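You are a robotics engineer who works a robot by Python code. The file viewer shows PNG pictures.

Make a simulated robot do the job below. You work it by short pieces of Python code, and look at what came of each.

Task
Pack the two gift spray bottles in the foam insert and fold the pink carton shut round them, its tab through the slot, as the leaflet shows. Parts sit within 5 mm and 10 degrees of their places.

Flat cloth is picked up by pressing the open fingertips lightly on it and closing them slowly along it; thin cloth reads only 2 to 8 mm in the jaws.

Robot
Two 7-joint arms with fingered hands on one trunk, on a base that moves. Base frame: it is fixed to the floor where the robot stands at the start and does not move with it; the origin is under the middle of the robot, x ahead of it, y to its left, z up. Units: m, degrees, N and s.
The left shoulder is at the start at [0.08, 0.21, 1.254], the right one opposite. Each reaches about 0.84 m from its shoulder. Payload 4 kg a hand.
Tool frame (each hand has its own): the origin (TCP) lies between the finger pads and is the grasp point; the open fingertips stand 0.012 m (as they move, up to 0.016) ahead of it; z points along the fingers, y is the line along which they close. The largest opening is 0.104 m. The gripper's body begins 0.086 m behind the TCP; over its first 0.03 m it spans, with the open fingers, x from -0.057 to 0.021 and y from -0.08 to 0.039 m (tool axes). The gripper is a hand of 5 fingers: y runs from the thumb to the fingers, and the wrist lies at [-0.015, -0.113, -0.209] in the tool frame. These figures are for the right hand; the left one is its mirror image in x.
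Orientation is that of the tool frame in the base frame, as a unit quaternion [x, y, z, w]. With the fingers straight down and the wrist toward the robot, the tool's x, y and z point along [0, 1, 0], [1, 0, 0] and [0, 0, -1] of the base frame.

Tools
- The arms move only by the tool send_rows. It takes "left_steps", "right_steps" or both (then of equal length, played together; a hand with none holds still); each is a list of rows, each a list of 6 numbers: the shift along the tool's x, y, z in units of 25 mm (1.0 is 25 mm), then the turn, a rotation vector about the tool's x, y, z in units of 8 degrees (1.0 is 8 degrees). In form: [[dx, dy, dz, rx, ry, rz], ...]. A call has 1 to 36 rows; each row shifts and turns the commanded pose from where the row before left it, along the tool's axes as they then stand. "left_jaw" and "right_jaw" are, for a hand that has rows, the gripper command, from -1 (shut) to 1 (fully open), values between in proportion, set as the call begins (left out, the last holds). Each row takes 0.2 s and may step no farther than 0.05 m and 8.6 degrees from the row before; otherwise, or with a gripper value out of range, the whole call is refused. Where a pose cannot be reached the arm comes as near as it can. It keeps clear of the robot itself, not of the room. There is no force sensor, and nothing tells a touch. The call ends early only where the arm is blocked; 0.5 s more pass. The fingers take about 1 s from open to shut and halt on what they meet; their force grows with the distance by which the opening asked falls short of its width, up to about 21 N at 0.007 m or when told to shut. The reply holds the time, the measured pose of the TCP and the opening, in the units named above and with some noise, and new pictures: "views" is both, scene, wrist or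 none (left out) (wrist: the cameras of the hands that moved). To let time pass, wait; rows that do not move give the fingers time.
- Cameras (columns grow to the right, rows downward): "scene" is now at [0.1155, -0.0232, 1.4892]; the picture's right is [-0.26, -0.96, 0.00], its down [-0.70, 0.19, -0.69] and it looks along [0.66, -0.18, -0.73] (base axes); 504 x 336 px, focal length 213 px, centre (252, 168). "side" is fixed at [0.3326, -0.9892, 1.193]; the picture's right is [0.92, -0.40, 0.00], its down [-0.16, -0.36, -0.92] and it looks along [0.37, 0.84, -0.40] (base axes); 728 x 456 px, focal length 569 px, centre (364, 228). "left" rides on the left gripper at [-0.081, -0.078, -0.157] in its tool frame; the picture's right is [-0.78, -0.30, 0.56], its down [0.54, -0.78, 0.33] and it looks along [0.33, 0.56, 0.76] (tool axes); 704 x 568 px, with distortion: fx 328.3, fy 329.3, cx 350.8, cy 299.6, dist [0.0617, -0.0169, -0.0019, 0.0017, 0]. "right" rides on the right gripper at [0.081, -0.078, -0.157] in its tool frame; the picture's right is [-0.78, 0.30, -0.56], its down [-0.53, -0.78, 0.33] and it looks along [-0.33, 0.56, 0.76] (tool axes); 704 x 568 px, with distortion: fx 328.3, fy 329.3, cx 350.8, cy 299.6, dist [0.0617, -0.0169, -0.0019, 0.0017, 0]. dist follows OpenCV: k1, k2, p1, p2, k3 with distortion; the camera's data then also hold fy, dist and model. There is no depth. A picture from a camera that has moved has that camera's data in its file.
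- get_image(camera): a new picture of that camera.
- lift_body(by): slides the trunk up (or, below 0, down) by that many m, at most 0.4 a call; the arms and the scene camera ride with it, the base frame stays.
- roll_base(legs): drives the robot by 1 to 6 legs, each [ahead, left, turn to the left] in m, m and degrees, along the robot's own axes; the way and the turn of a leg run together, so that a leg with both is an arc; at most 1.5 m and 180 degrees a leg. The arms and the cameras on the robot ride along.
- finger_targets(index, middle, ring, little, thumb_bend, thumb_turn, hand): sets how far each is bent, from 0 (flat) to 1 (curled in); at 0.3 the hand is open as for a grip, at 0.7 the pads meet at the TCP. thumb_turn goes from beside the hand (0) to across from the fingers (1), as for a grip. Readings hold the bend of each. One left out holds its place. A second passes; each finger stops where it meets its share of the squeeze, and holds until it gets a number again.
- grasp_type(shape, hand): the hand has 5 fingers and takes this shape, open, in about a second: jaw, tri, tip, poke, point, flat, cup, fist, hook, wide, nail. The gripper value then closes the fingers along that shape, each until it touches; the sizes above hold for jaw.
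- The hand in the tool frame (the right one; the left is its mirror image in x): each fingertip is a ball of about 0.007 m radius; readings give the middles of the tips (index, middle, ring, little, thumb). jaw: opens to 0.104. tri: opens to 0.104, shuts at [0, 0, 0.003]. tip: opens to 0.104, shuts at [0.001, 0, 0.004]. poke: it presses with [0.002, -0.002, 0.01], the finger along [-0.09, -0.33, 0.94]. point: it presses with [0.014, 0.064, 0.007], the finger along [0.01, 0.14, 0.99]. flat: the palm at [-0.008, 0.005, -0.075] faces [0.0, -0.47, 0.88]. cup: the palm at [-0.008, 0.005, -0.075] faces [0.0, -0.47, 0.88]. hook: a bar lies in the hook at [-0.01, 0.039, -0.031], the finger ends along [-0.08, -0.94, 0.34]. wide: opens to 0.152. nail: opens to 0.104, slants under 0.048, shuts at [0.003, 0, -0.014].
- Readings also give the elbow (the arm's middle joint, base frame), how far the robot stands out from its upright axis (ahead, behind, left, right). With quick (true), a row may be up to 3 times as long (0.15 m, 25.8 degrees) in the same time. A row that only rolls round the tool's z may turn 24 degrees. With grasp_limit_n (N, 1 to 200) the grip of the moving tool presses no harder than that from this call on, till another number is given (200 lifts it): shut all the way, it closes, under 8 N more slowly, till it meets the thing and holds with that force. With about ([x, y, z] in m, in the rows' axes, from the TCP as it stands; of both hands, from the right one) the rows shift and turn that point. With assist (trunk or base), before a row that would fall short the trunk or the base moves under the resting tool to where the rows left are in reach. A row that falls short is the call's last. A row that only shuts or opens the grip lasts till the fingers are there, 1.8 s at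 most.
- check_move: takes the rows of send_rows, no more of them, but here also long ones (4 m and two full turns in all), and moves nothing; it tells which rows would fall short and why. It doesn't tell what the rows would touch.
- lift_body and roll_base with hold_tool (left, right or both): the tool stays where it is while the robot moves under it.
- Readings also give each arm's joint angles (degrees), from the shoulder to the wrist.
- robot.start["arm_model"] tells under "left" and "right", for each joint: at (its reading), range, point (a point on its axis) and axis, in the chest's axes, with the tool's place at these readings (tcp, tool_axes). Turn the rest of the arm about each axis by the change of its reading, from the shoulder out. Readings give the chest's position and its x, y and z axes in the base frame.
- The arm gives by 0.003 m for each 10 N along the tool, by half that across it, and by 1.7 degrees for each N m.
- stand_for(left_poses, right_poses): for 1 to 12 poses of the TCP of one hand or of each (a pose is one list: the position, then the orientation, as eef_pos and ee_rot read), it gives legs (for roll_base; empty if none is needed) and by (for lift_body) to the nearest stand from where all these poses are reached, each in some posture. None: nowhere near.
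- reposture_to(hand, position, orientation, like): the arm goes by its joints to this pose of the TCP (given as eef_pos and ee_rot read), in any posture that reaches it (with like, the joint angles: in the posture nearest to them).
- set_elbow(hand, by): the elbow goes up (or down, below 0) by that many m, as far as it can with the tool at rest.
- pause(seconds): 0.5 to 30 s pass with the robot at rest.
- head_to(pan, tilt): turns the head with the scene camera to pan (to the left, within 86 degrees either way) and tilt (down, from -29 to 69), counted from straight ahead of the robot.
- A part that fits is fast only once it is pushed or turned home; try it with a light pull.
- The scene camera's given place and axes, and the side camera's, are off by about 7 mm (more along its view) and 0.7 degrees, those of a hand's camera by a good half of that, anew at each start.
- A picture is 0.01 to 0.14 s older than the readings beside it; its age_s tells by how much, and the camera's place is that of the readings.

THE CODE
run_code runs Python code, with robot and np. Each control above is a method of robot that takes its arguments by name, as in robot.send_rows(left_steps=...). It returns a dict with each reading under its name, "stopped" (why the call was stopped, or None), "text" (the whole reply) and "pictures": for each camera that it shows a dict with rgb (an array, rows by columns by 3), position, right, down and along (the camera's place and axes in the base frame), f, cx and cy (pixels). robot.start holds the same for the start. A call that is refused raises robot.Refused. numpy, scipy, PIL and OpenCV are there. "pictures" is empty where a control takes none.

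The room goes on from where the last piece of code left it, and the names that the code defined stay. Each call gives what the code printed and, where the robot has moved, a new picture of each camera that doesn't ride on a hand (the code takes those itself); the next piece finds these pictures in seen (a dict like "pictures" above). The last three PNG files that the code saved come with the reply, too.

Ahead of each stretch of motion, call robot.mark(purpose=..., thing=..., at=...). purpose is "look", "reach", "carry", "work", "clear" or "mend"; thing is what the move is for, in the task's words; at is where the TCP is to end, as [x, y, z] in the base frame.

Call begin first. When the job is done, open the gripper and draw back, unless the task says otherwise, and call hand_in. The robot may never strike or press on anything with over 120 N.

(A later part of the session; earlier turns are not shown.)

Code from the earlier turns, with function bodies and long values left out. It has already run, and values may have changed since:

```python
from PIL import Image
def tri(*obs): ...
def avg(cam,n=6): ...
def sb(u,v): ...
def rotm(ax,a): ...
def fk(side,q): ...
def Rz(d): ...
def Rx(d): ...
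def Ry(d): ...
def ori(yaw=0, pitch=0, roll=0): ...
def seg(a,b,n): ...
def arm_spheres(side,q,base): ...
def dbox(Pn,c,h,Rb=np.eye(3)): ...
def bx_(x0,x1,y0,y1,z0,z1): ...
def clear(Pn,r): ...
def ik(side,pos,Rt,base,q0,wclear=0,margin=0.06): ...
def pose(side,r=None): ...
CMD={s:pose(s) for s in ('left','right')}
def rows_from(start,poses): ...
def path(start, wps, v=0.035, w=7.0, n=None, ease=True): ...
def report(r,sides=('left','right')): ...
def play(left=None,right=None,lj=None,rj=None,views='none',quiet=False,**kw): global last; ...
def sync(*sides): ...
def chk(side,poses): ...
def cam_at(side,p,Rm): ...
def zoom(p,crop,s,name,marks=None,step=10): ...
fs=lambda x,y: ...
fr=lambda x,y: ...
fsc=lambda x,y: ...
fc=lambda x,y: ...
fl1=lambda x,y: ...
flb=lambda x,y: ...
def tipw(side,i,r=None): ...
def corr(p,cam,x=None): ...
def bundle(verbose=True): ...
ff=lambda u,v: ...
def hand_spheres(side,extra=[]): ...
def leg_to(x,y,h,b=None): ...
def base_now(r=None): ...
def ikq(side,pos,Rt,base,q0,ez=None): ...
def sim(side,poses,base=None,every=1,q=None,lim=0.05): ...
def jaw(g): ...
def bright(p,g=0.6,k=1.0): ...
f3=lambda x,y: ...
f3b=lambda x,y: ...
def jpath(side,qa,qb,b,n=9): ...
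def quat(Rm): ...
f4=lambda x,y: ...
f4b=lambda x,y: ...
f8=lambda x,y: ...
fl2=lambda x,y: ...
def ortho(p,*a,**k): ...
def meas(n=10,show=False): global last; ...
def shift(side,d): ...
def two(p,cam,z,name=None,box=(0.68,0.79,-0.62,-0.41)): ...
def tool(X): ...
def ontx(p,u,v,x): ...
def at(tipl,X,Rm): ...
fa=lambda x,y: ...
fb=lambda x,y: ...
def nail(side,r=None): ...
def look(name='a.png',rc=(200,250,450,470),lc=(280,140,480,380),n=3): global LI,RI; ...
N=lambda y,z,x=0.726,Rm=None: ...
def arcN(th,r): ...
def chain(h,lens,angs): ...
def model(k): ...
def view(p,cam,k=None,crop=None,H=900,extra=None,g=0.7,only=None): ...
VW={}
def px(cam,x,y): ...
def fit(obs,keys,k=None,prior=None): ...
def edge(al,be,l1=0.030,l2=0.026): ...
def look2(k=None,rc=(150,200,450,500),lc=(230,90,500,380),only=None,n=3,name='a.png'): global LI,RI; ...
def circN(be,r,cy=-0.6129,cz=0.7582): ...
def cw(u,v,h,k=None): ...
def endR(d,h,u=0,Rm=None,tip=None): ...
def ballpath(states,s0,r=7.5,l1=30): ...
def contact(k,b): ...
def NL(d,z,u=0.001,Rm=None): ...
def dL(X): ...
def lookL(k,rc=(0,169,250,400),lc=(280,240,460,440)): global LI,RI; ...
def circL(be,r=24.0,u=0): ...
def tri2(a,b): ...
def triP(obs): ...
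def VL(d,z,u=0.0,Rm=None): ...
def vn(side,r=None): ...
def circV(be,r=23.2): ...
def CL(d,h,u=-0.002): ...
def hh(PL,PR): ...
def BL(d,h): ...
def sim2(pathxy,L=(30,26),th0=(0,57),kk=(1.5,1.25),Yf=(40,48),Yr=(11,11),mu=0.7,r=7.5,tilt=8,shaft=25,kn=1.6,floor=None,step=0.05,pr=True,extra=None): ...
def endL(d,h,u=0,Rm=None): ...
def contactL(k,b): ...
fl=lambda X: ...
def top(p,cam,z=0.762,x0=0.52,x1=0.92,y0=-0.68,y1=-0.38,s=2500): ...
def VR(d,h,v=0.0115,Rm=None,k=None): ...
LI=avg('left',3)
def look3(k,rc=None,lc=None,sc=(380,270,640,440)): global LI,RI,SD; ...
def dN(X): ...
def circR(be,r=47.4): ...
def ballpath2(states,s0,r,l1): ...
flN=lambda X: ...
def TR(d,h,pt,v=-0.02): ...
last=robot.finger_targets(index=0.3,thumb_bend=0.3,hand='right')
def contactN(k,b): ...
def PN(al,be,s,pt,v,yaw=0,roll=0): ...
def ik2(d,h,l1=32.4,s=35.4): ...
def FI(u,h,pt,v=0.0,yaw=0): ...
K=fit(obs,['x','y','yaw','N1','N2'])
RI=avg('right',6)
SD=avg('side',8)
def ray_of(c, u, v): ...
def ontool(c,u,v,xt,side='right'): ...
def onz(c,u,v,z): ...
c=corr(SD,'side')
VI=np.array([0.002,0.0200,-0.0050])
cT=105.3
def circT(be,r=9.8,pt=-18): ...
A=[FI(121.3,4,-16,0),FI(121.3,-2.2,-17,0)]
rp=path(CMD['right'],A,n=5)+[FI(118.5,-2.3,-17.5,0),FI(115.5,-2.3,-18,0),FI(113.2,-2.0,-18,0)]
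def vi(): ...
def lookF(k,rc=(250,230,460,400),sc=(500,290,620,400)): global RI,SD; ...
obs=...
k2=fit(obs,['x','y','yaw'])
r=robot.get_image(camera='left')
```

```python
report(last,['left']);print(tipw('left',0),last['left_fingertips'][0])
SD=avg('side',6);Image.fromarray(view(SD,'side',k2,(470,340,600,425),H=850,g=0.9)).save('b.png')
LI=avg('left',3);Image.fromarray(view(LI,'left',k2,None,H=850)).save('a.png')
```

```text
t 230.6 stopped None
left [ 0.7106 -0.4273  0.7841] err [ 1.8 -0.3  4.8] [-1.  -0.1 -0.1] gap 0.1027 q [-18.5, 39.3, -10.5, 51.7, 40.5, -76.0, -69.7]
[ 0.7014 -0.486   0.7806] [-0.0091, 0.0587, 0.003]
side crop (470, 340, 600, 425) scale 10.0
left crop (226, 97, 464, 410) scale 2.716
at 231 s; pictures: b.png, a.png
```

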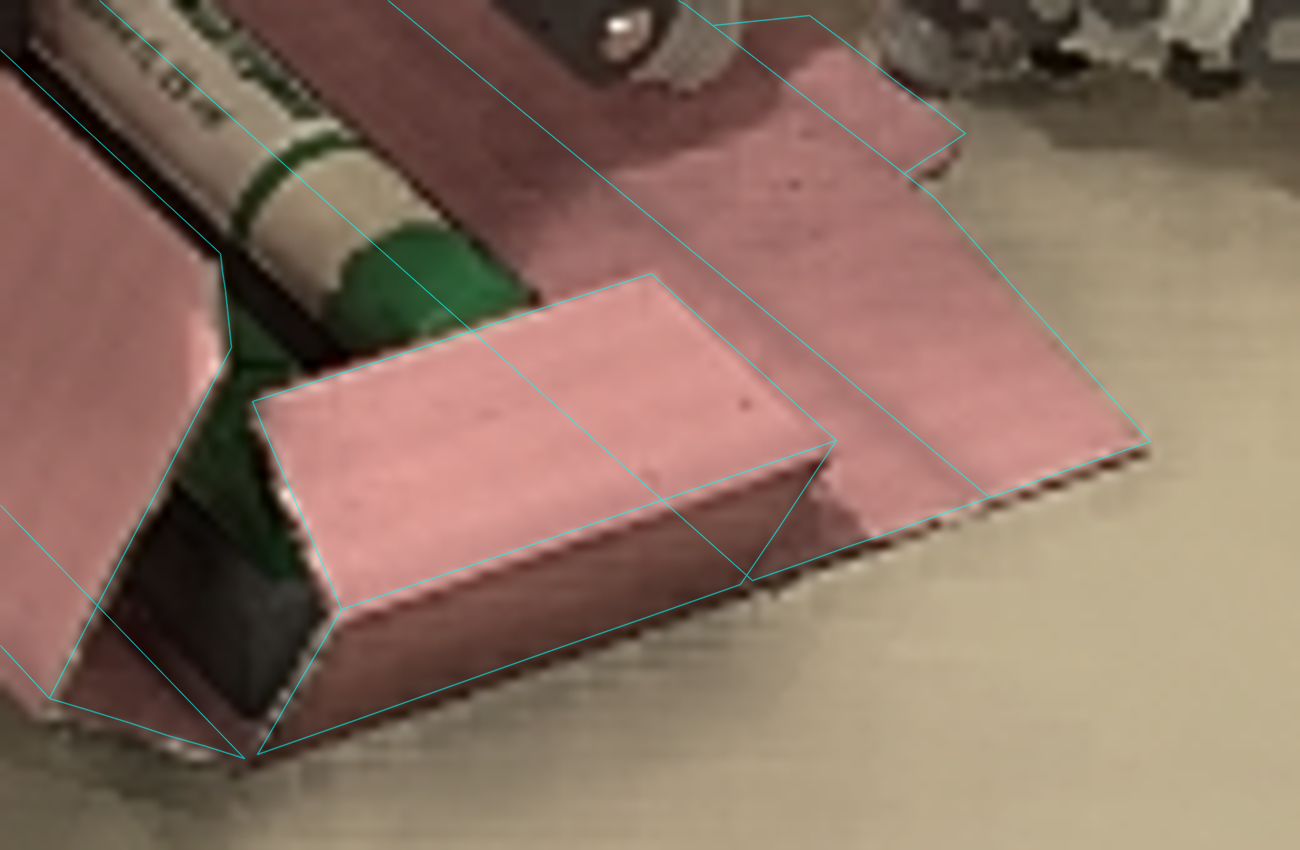

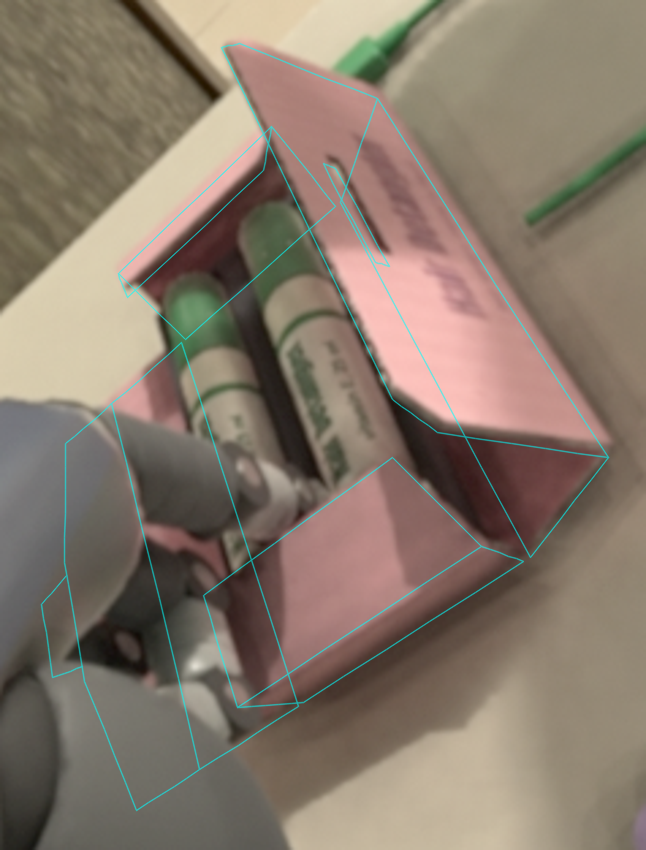

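```python
K=k2;cT=105.5
vT=float((Rz(-K['yaw'])@(CMD['right'][0]+CMD['right'][1]@VI-[K['x'],K['y'],0]))[1]);print(vT)
def circT(be,r=9.8,pt=-18): return FI(cT-2.3+r*np.cos(np.radians(be)),-1.2+r*np.sin(np.radians(be)),pt,vT)
Lp=(CMD['left'][0]+[0,0,-0.0025],CMD['left'][1])
rp=[CMD['right'],circT(-3,11.5),circT(8,10.6),circT(20,10.3),circT(33,10),circT(46,9.8),circT(60,9.8)]
play(right=rp,left=[Lp])
print(last['right_fingertips'][0],vi())
lookF(dict(K,F3=55))
```

```text
-1.9211342548013852e-05
t 232.7 stopped None
left [ 0.7079 -0.4294  0.7831] err [-0.9 -2.4  6.3] [-1.4  0.  -0.7] gap 0.1038 q [-18.6, 39.2, -10.4, 51.4, 41.0, -76.0, -70.5]
right [ 0.7858 -0.5275  0.7692] err [ 0.4 -0.6 -0.1] [ 0.2 -0.3 -0.1] gap 0.0289 q [24.5, 39.3, -47.0, 62.8, 21.5, -73.5, 19.0]
[0.0027, 0.0217, -0.0132] [107.1   0.    7.3]
right crop (250, 230, 460, 400) scale 4.706
side starts at 988
side crop (500, 290, 620, 400) scale 7.273
at 233 s; pictures: scene, side, a.png
```

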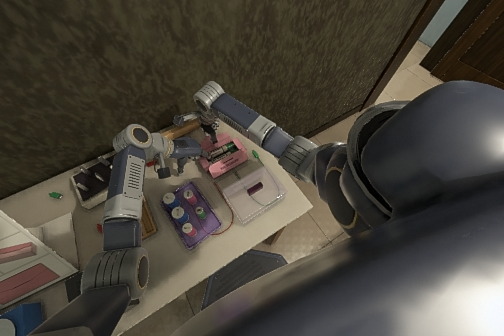

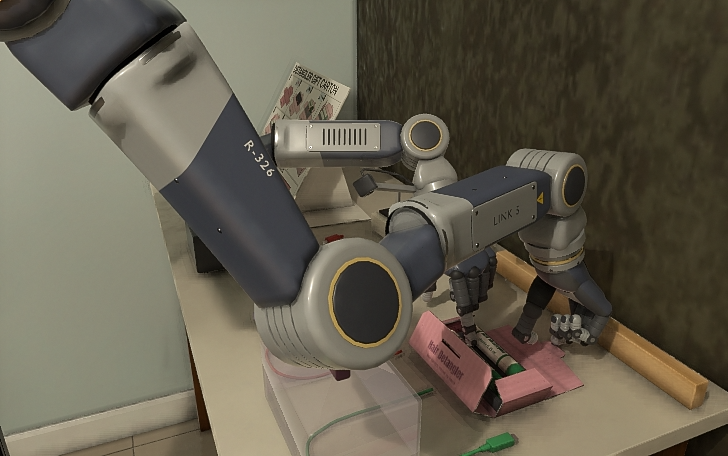

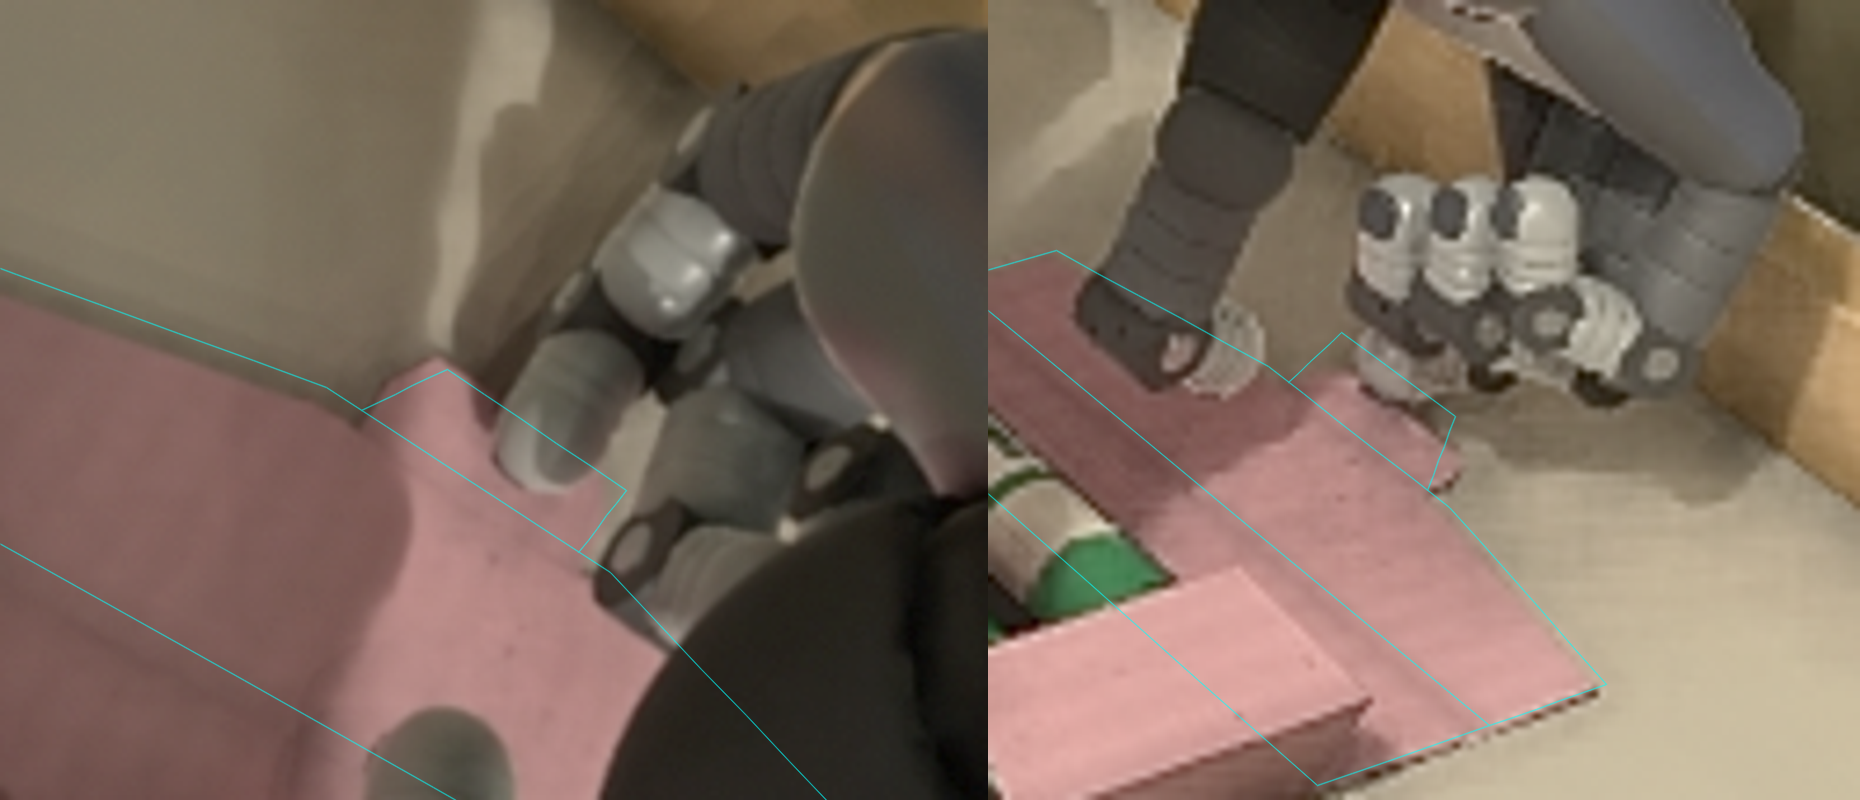

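```python
obs=[('T1l',px('right',437,358)),('T0l',px('right',362,432)),('T0r',px('right',590,572))]
VWs=dict(VW)
RI=avg('right',6);SD=avg('side',8)
a=view(RI,'right',False,(300,280,400,370),H=800);print(a.shape)
b=view(SD,'side',False,(525,325,585,395),H=800)
Image.fromarray(np.hstack([a,b])).save('a.png')
```

```text
right crop (300, 280, 400, 370) scale 8.889
(800, 888, 3)
side crop (525, 325, 585, 395) scale 11.429
at 233 s; pictures: a.png
```

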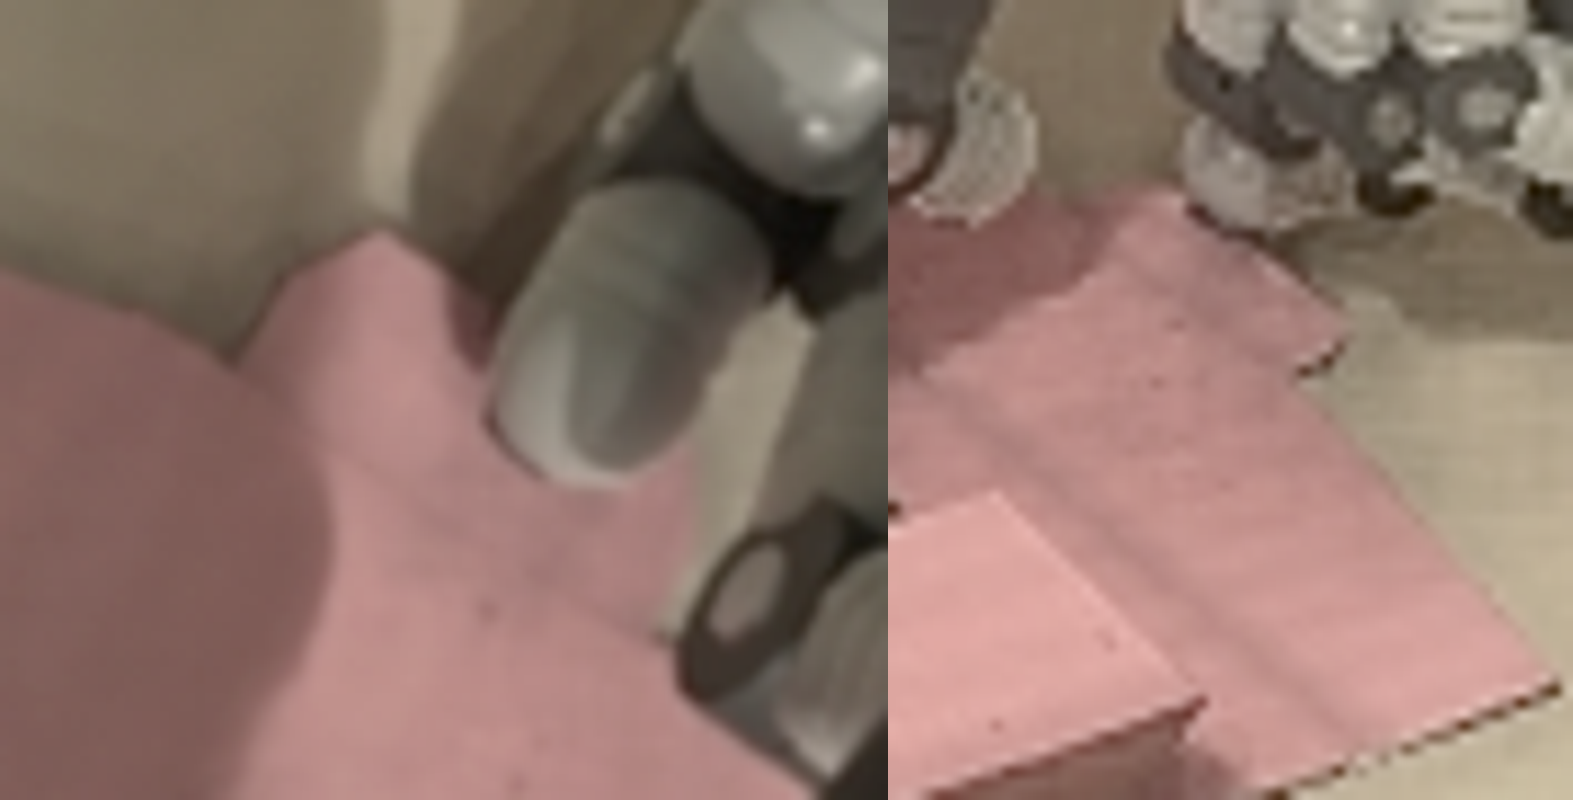

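```python
obs=[('T1l',px('right',385,230)),('T0l',px('right',238,368)),('T0r',px('right',668,635)),('T1r',px('side',1352-888,322)),('T0r',px('side',1290-888,378)),('F2r',px('side',1562-888,680)),('T1l',px('side',1165-888,187))]
k2=fit(obs,['x','y','yaw','F3'])
k3=fit(obs,['x','y','yaw'])
print(tipw('left',0),last['left_fingertips'][0])
```

```text
{'x': 0.6958, 'y': -0.527, 'yaw': 0.3112, 'F3': 7.8746} res px [-0.1 -0.1  0.3  0.3 -1.8 -0.1  0.6 -0.1 -0.2  0.3  0.8  0.8  1.3 -0. ]
{'x': 0.6959, 'y': -0.5267, 'yaw': 0.1175} res px [-0.9 -0.3  0.5  0.  -1.7 -0.2  0.6  1.1 -0.1  0.3  0.8  0.8  1.3  1.1]
[ 0.7051 -0.4881  0.7814] [-0.0021, 0.0587, 0.0016]
at 233 s; pictures: none, as the robot has not moved
```

```python
K=k2
LI=avg('left',4);SD=avg('side',8);RI=avg('right',4)
ex=np.array([cw(u,v,h) for u in (-0.015,0.015) for v in (-0.05,-0.025,0,0.025) for h in (0.0254,)]+[cw(u,v,0.014) for u in (-0.0335,0.0335) for v in (-0.068,-0.03,0,0.03,0.068)]+[tipw('left',0)])
a=view(LI,'left',K,(230,130,450,380),H=900,extra=ex);b=view(RI,'right',K,(100,330,420,568),H=900,extra=ex)
Image.fromarray(np.hstack([a,b])).save('a.png')
Image.fromarray(view(SD,'side',K,(430,300,570,425),H=900,extra=ex,g=0.55)).save('b.png')
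```

```text
left crop (230, 130, 450, 380) scale 3.6
right crop (100, 330, 420, 568) scale 3.782
side crop (430, 300, 570, 425) scale 7.2
at 233 s; pictures: b.png
```

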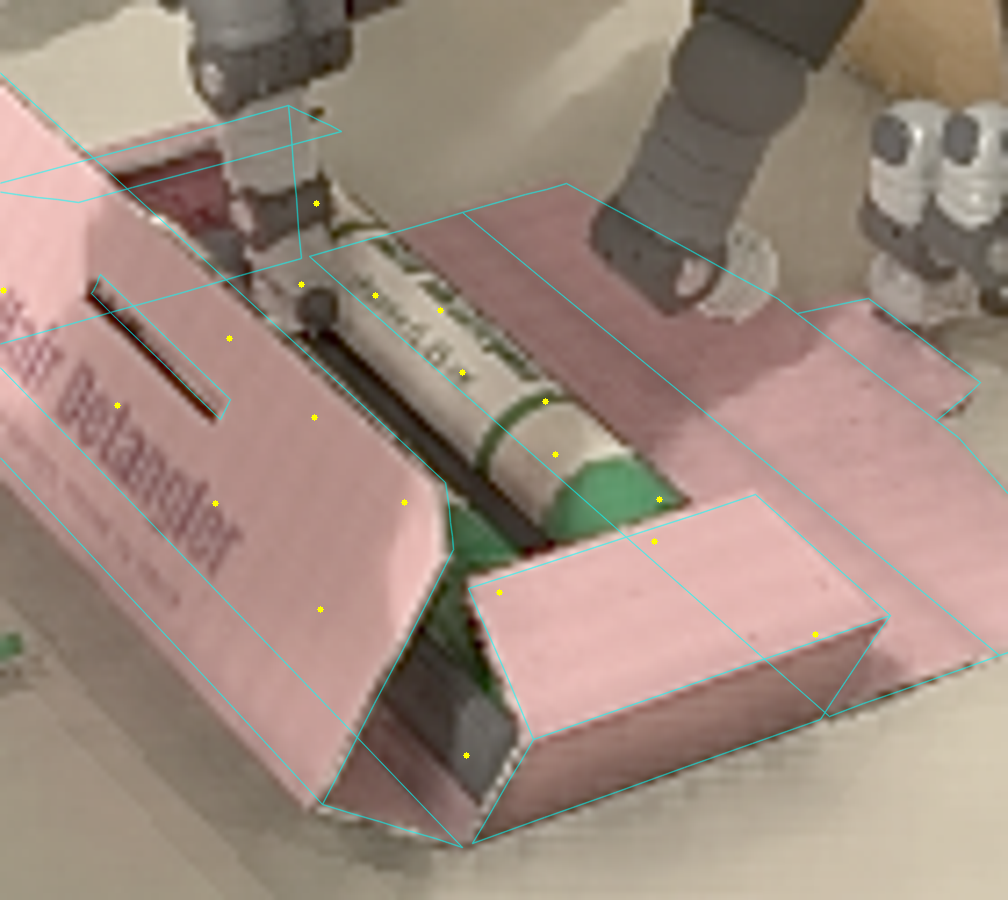

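View a.png

```text
The path a.png is not an absolute path, it should start with `/`. Maybe you meant /a.png?
```

```python
import os
print(os.getcwd())
Image.fromarray(np.hstack([a,b])).save('c.png')
```

```text
/workdir/runs/start0
at 233 s; pictures: none, as the robot has not moved
```

```python
print(a.shape,b.shape,a.dtype,b.dtype)
Image.fromarray(a).save('a.png');Image.fromarray(b).save('b.png')
```

```text
(900, 792, 3) (900, 1210, 3) uint8 uint8
at 233 s; pictures: a.png, b.png
```

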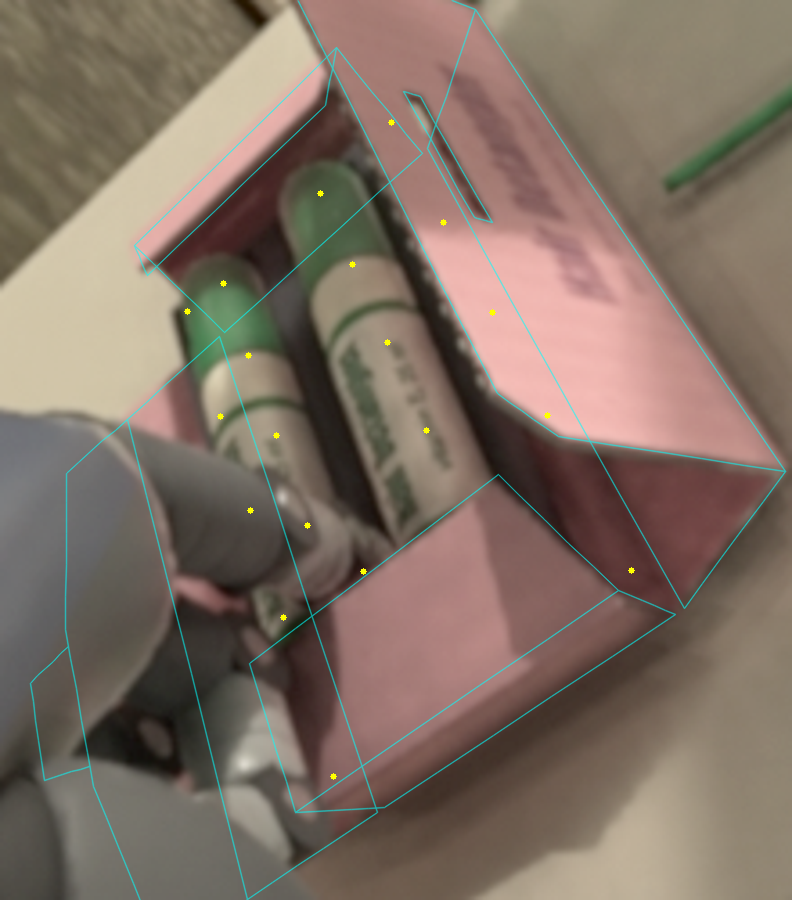

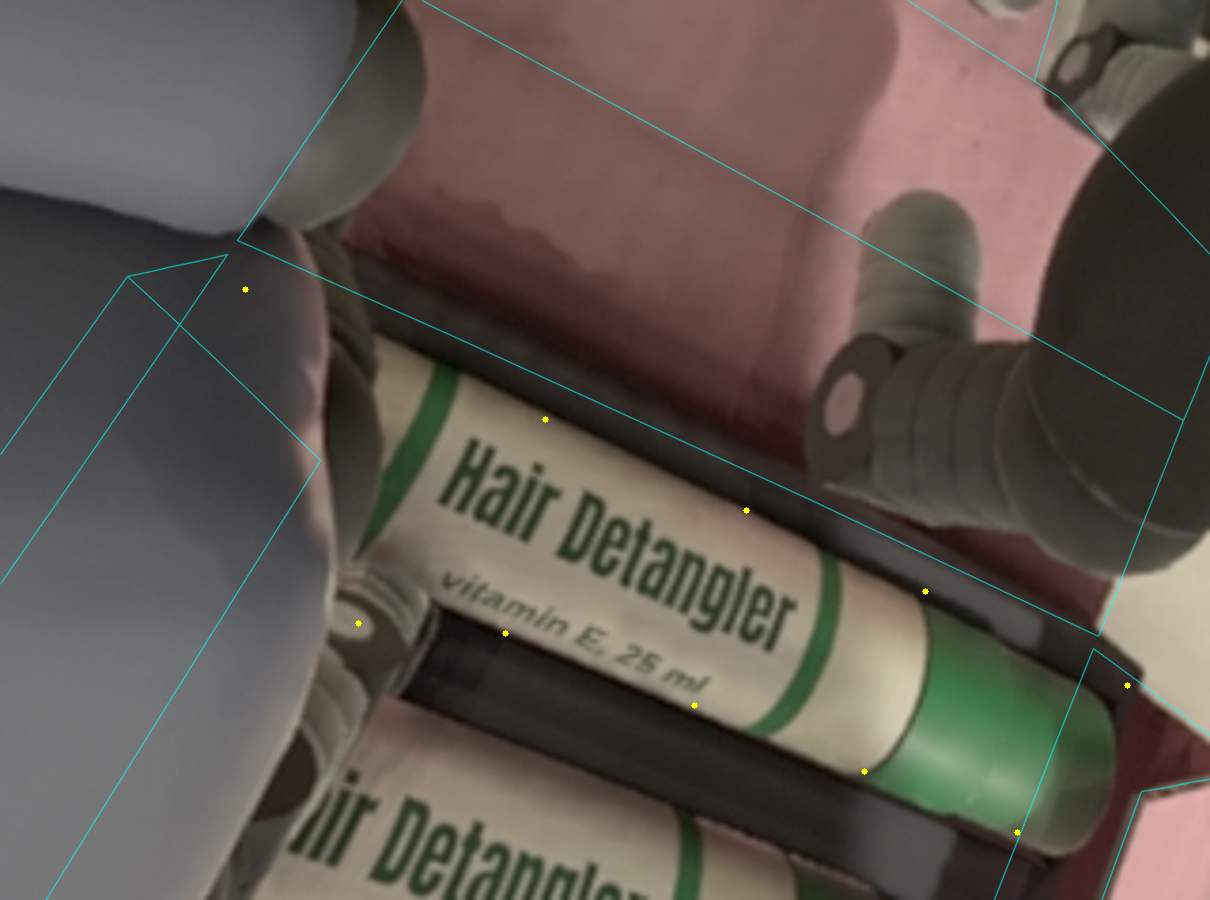

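```python
VI=np.array([0.002,0.0195,-0.0047])
A=[FI(120,5,-21,0),FI(122,2,-22.5,0),FI(122,-2.4,-22.5,0)]
rp=path(CMD['right'],A,n=5)
Lp=(CMD['left'][0]+[0.003,0,-0.003],CMD['left'][1])
robot.mark(purpose='mend',thing='pink carton: tab slipped off the nail',at=[float(x) for x in A[-1][0]])
play(right=rp,left=path(CMD['left'],[Lp],n=3))
print(last['right_fingertips'][0],vi(),tipw('left',0),last['left_fingertips'][0])
lookF(K,rc=(290,270,420,390),sc=(520,310,610,400))
```

```text
t 234.2 stopped None
left [ 0.7122 -0.4262  0.7802] err [0.4 0.8 6.4] [-1.6 -0.1 -0.7] gap 0.1086 q [-18.4, 39.9, -10.1, 49.5, 41.5, -75.2, -71.7]
right [ 0.7985 -0.5277  0.7634] err [0.5 0.7 2.1] [-0.1 -0.5  0.2] gap 0.0289 q [19.9, 44.9, -45.1, 52.2, 25.8, -73.2, 16.7]
[0.0016, 0.0203, -0.0147] [121.    0.4   2. ] [ 0.7089 -0.4906  0.7799] [-0.0025, 0.0644, 0.0004]
right crop (290, 270, 420, 390) scale 6.667
side starts at 866
side crop (520, 310, 610, 400) scale 8.889
at 234 s; pictures: scene, side, a.png
```

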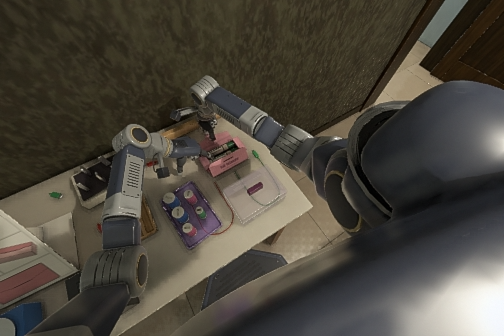

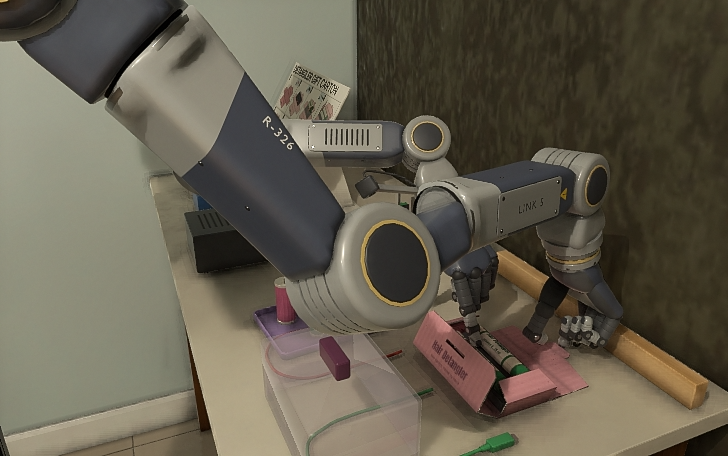

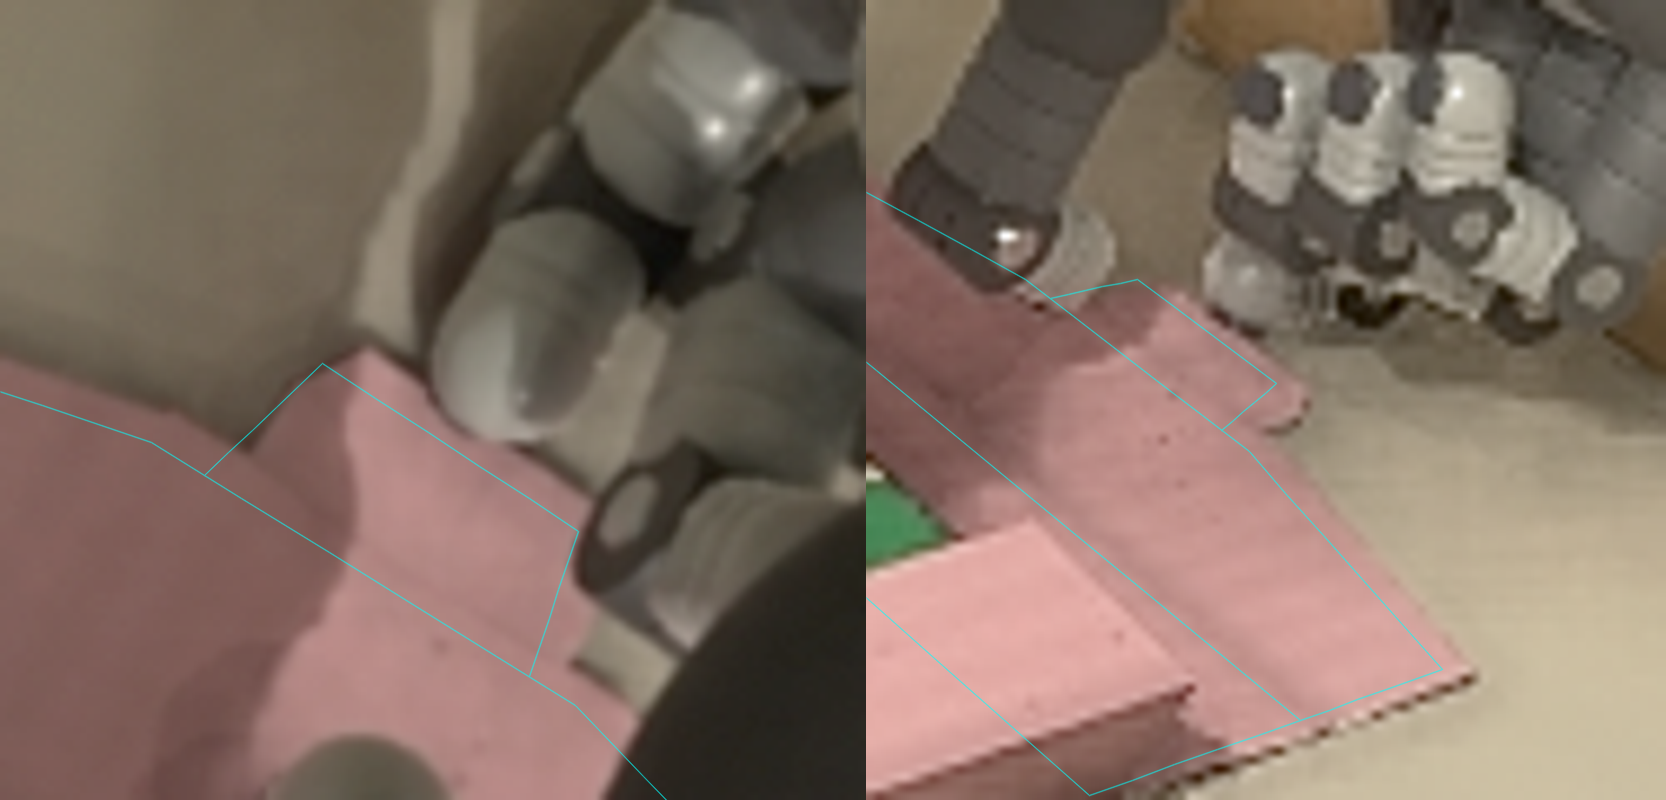

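```python
obs=[('T1l',px('right',367,348)),('T0l',px('right',245,453)),('T0r',px('right',571,662)),('T1r',px('side',1306-866,385)),('T0r',px('side',1265-866,428)),('F2r',px('side',1478-866,676)),('T1l',px('side',1180-866,288))]
k2=fit(obs,['x','y','yaw'],dict(K,F3=0))
K=k2;print(vi())
```

```text
{'x': 0.6993, 'y': -0.5294, 'yaw': 0.0685} res px [-0.7 -0.7  1.2  0.3  0.1 -0.6  0.3  1.5 -1.2  0.8 -0.2 -0.1 -1.3  0.6]
[117.5   3.3   2. ]
at 234 s; pictures: none, as the robot has not moved
```

```python
VI=np.array([0.002,0.0200,-0.0050]);vT=0.001
rp=[FI(118.5,1.5,-21,0.002),FI(122,1.5,-19,vT),FI(122,-1,-18.5,vT),FI(122,-2.3,-18.5,vT),FI(119,-2.3,-18.5,vT),FI(116,-2.3,-18.5,vT),FI(113.5,-2.0,-18.5,vT)]
play(right=rp)
print(last['right_fingertips'][0],vi(),tipw('left',0),last['left_fingertips'][0]);report(last,['left'])
lookF(K,rc=(290,270,420,390),sc=(520,310,610,400))
```

```text
t 236.1 stopped None
right [ 0.7957 -0.5307  0.7621] err [ 3.5 -0.4  1.9] [ 0.2 -0.8  0.1] gap 0.0328 q [23.3, 40.5, -46.0, 59.0, 22.3, -71.1, 17.6]
[0.0015, 0.0252, -0.0127] [118.8   0.1  -1.4] [ 0.7076 -0.4911  0.7801] [-0.0087, 0.0632, 0.0015]
t 236.1 stopped None
left [ 0.7159 -0.4278  0.7813] err [ 4.1 -0.8  7.5] [-1.8 -0.3  0.3] gap 0.1078 q [-18.4, 39.9, -10.1, 49.9, 41.2, -74.7, -71.0]
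right crop (290, 270, 420, 390) scale 6.667
side starts at 866
side crop (520, 310, 610, 400) scale 8.889
at 236 s; pictures: scene, side, a.png
```

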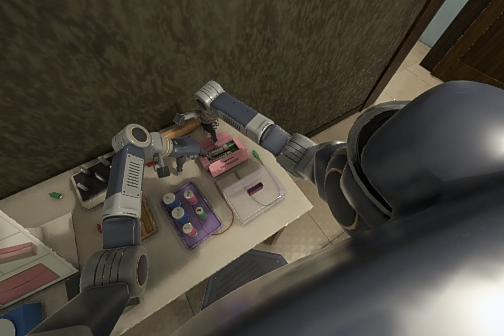

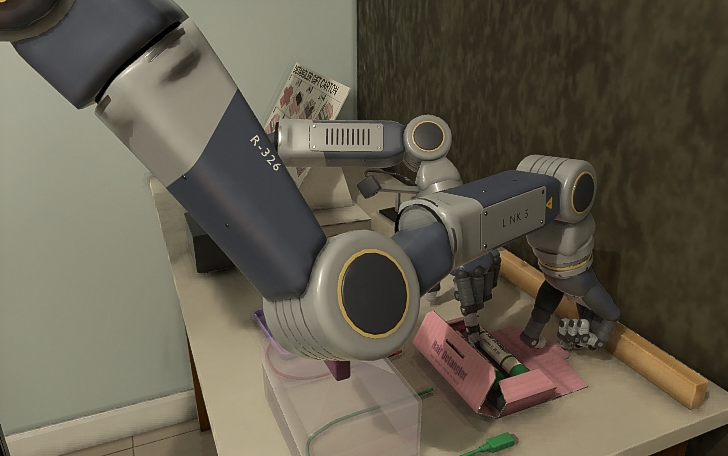

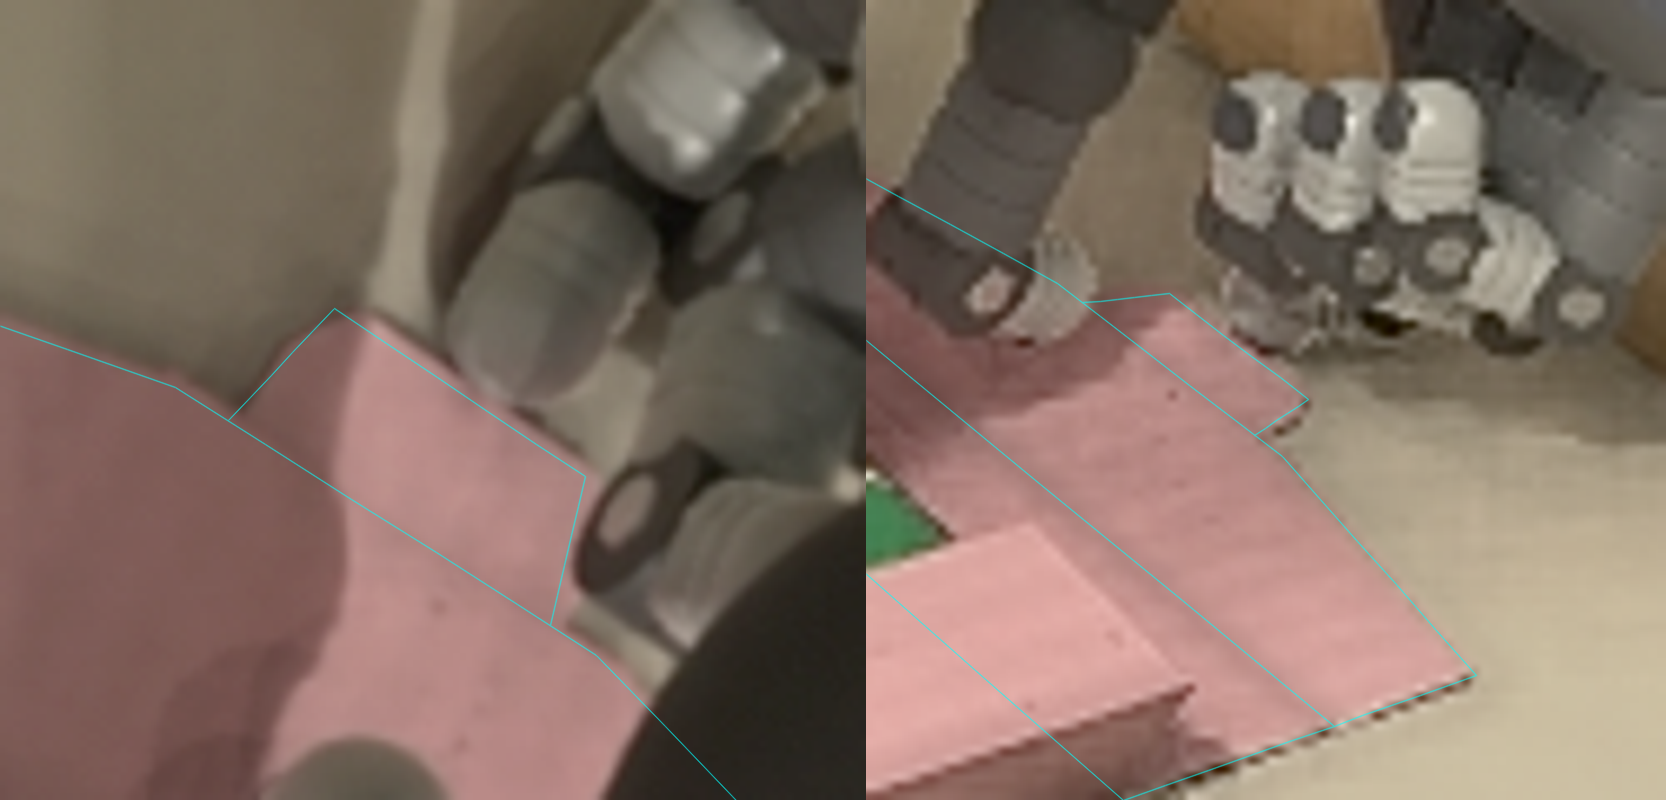

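```python
def circT(be,r=9.5,pt=-18.5): return FI(cT-1.5+r*np.cos(np.radians(be)),-1.0+r*np.sin(np.radians(be)),pt,vT)
robot.mark(purpose='work',thing='pink carton: bend the tab',at=[float(x) for x in circT(125)[0]])
rp=[circT(3),circT(13),circT(25,pt=-20),circT(38,pt=-22)]
play(right=rp)
print(last['right_fingertips'][0],vi(),tipw('left',0),last['left_fingertips'][0])
lookF(dict(K,F3=25),rc=(290,270,420,390),sc=(520,310,610,400))
```

```text
t 237.3 stopped None
right [ 0.7938 -0.532   0.7681] err [ 3.5 -1.7 -0.2] [ 0.1 -0.4 -0. ] gap 0.0304 q [22.3, 43.5, -46.7, 56.2, 25.4, -74.3, 17.8]
[0.0024, 0.0224, -0.0127] [114.1  -0.3   4.2] [ 0.7058 -0.4924  0.7809] [-0.0096, 0.0639, 0.0013]
right crop (290, 270, 420, 390) scale 6.667
side starts at 866
side crop (520, 310, 610, 400) scale 8.889
at 237 s; pictures: scene, side, a.png
```

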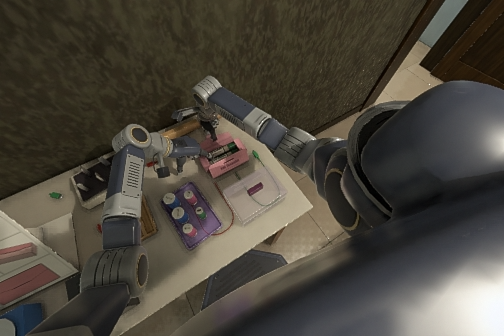

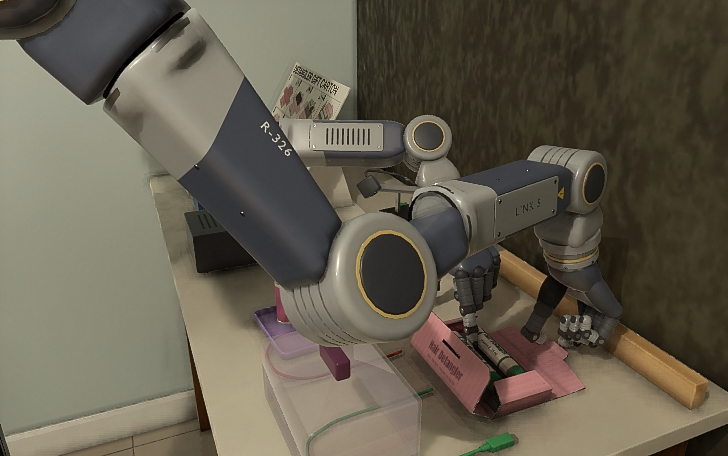

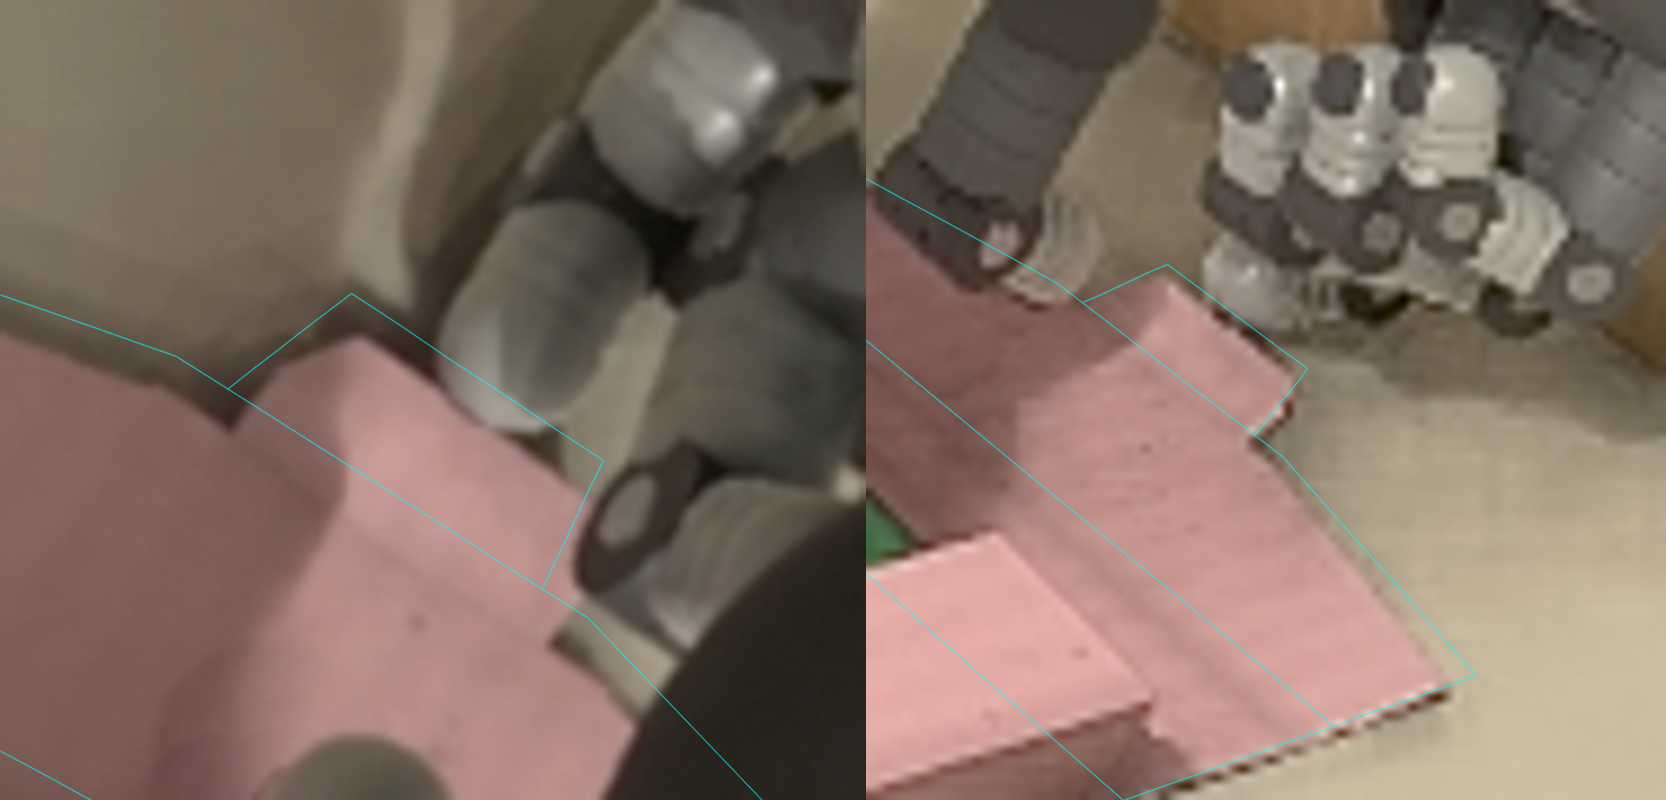

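```python
obs=[('T1l',px('right',360,335)),('T0l',px('right',230,432)),('T0r',px('right',549,643)),('T1r',px('side',1292-866,380)),('T0r',px('side',1247-866,440)),('F2r',px('side',1450-866,690)),('T1l',px('side',1172-866,282))]
K=fit(obs,['x','y','yaw','F3'],dict(K,F3=25))
print(vi())
X=CMD['right'][0]+CMD['right'][1]@VI;q=Rz(-K['yaw'])@(X-[K['x'],K['y'],K['z']]);print(q*1e3);vT=float(q[1])
def circT(be,r=8.6,pt=-22,c=0): return FI(cT+c+r*np.cos(np.radians(be)),-0.5+r*np.sin(np.radians(be)),pt,vT)
rp=[circT(36,9.2),circT(44,c=-0.4),circT(54,c=-0.8),circT(65,c=-1.0),circT(76,c=-1.0)]
play(right=rp)
print(last['right_fingertips'][0],vi(),tipw('left',0),last['left_fingertips'][0])
lookF(dict(K,F3=60),rc=(290,270,420,390),sc=(520,310,610,400))
```

```text
{'x': 0.696, 'y': -0.5281, 'yaw': -1.9473, 'F3': 24.2704} res px [-0.   0.3  0.5 -0.3 -1.2 -0.6  0.9  0.7 -0.3  1.3  0.4  0.7 -0.8 -0.4]
[117.4   2.5   4.2]
[114.7295   3.7019   4.8488]
t 238.4 stopped None
right [ 0.7833 -0.5293  0.7709] err [ 1.2 -0.  -0.4] [ 0.1 -0.2  0. ] gap 0.0297 q [23.2, 41.9, -46.9, 59.4, 24.0, -76.4, 20.3]
[0.0019, 0.022, -0.0144] [107.1   3.6   8.6] [ 0.7055 -0.4923  0.7809] [-0.0096, 0.0639, 0.0013]
right crop (290, 270, 420, 390) scale 6.667
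side starts at 866
side crop (520, 310, 610, 400) scale 8.889
at 238 s; pictures: scene, side, a.png
```

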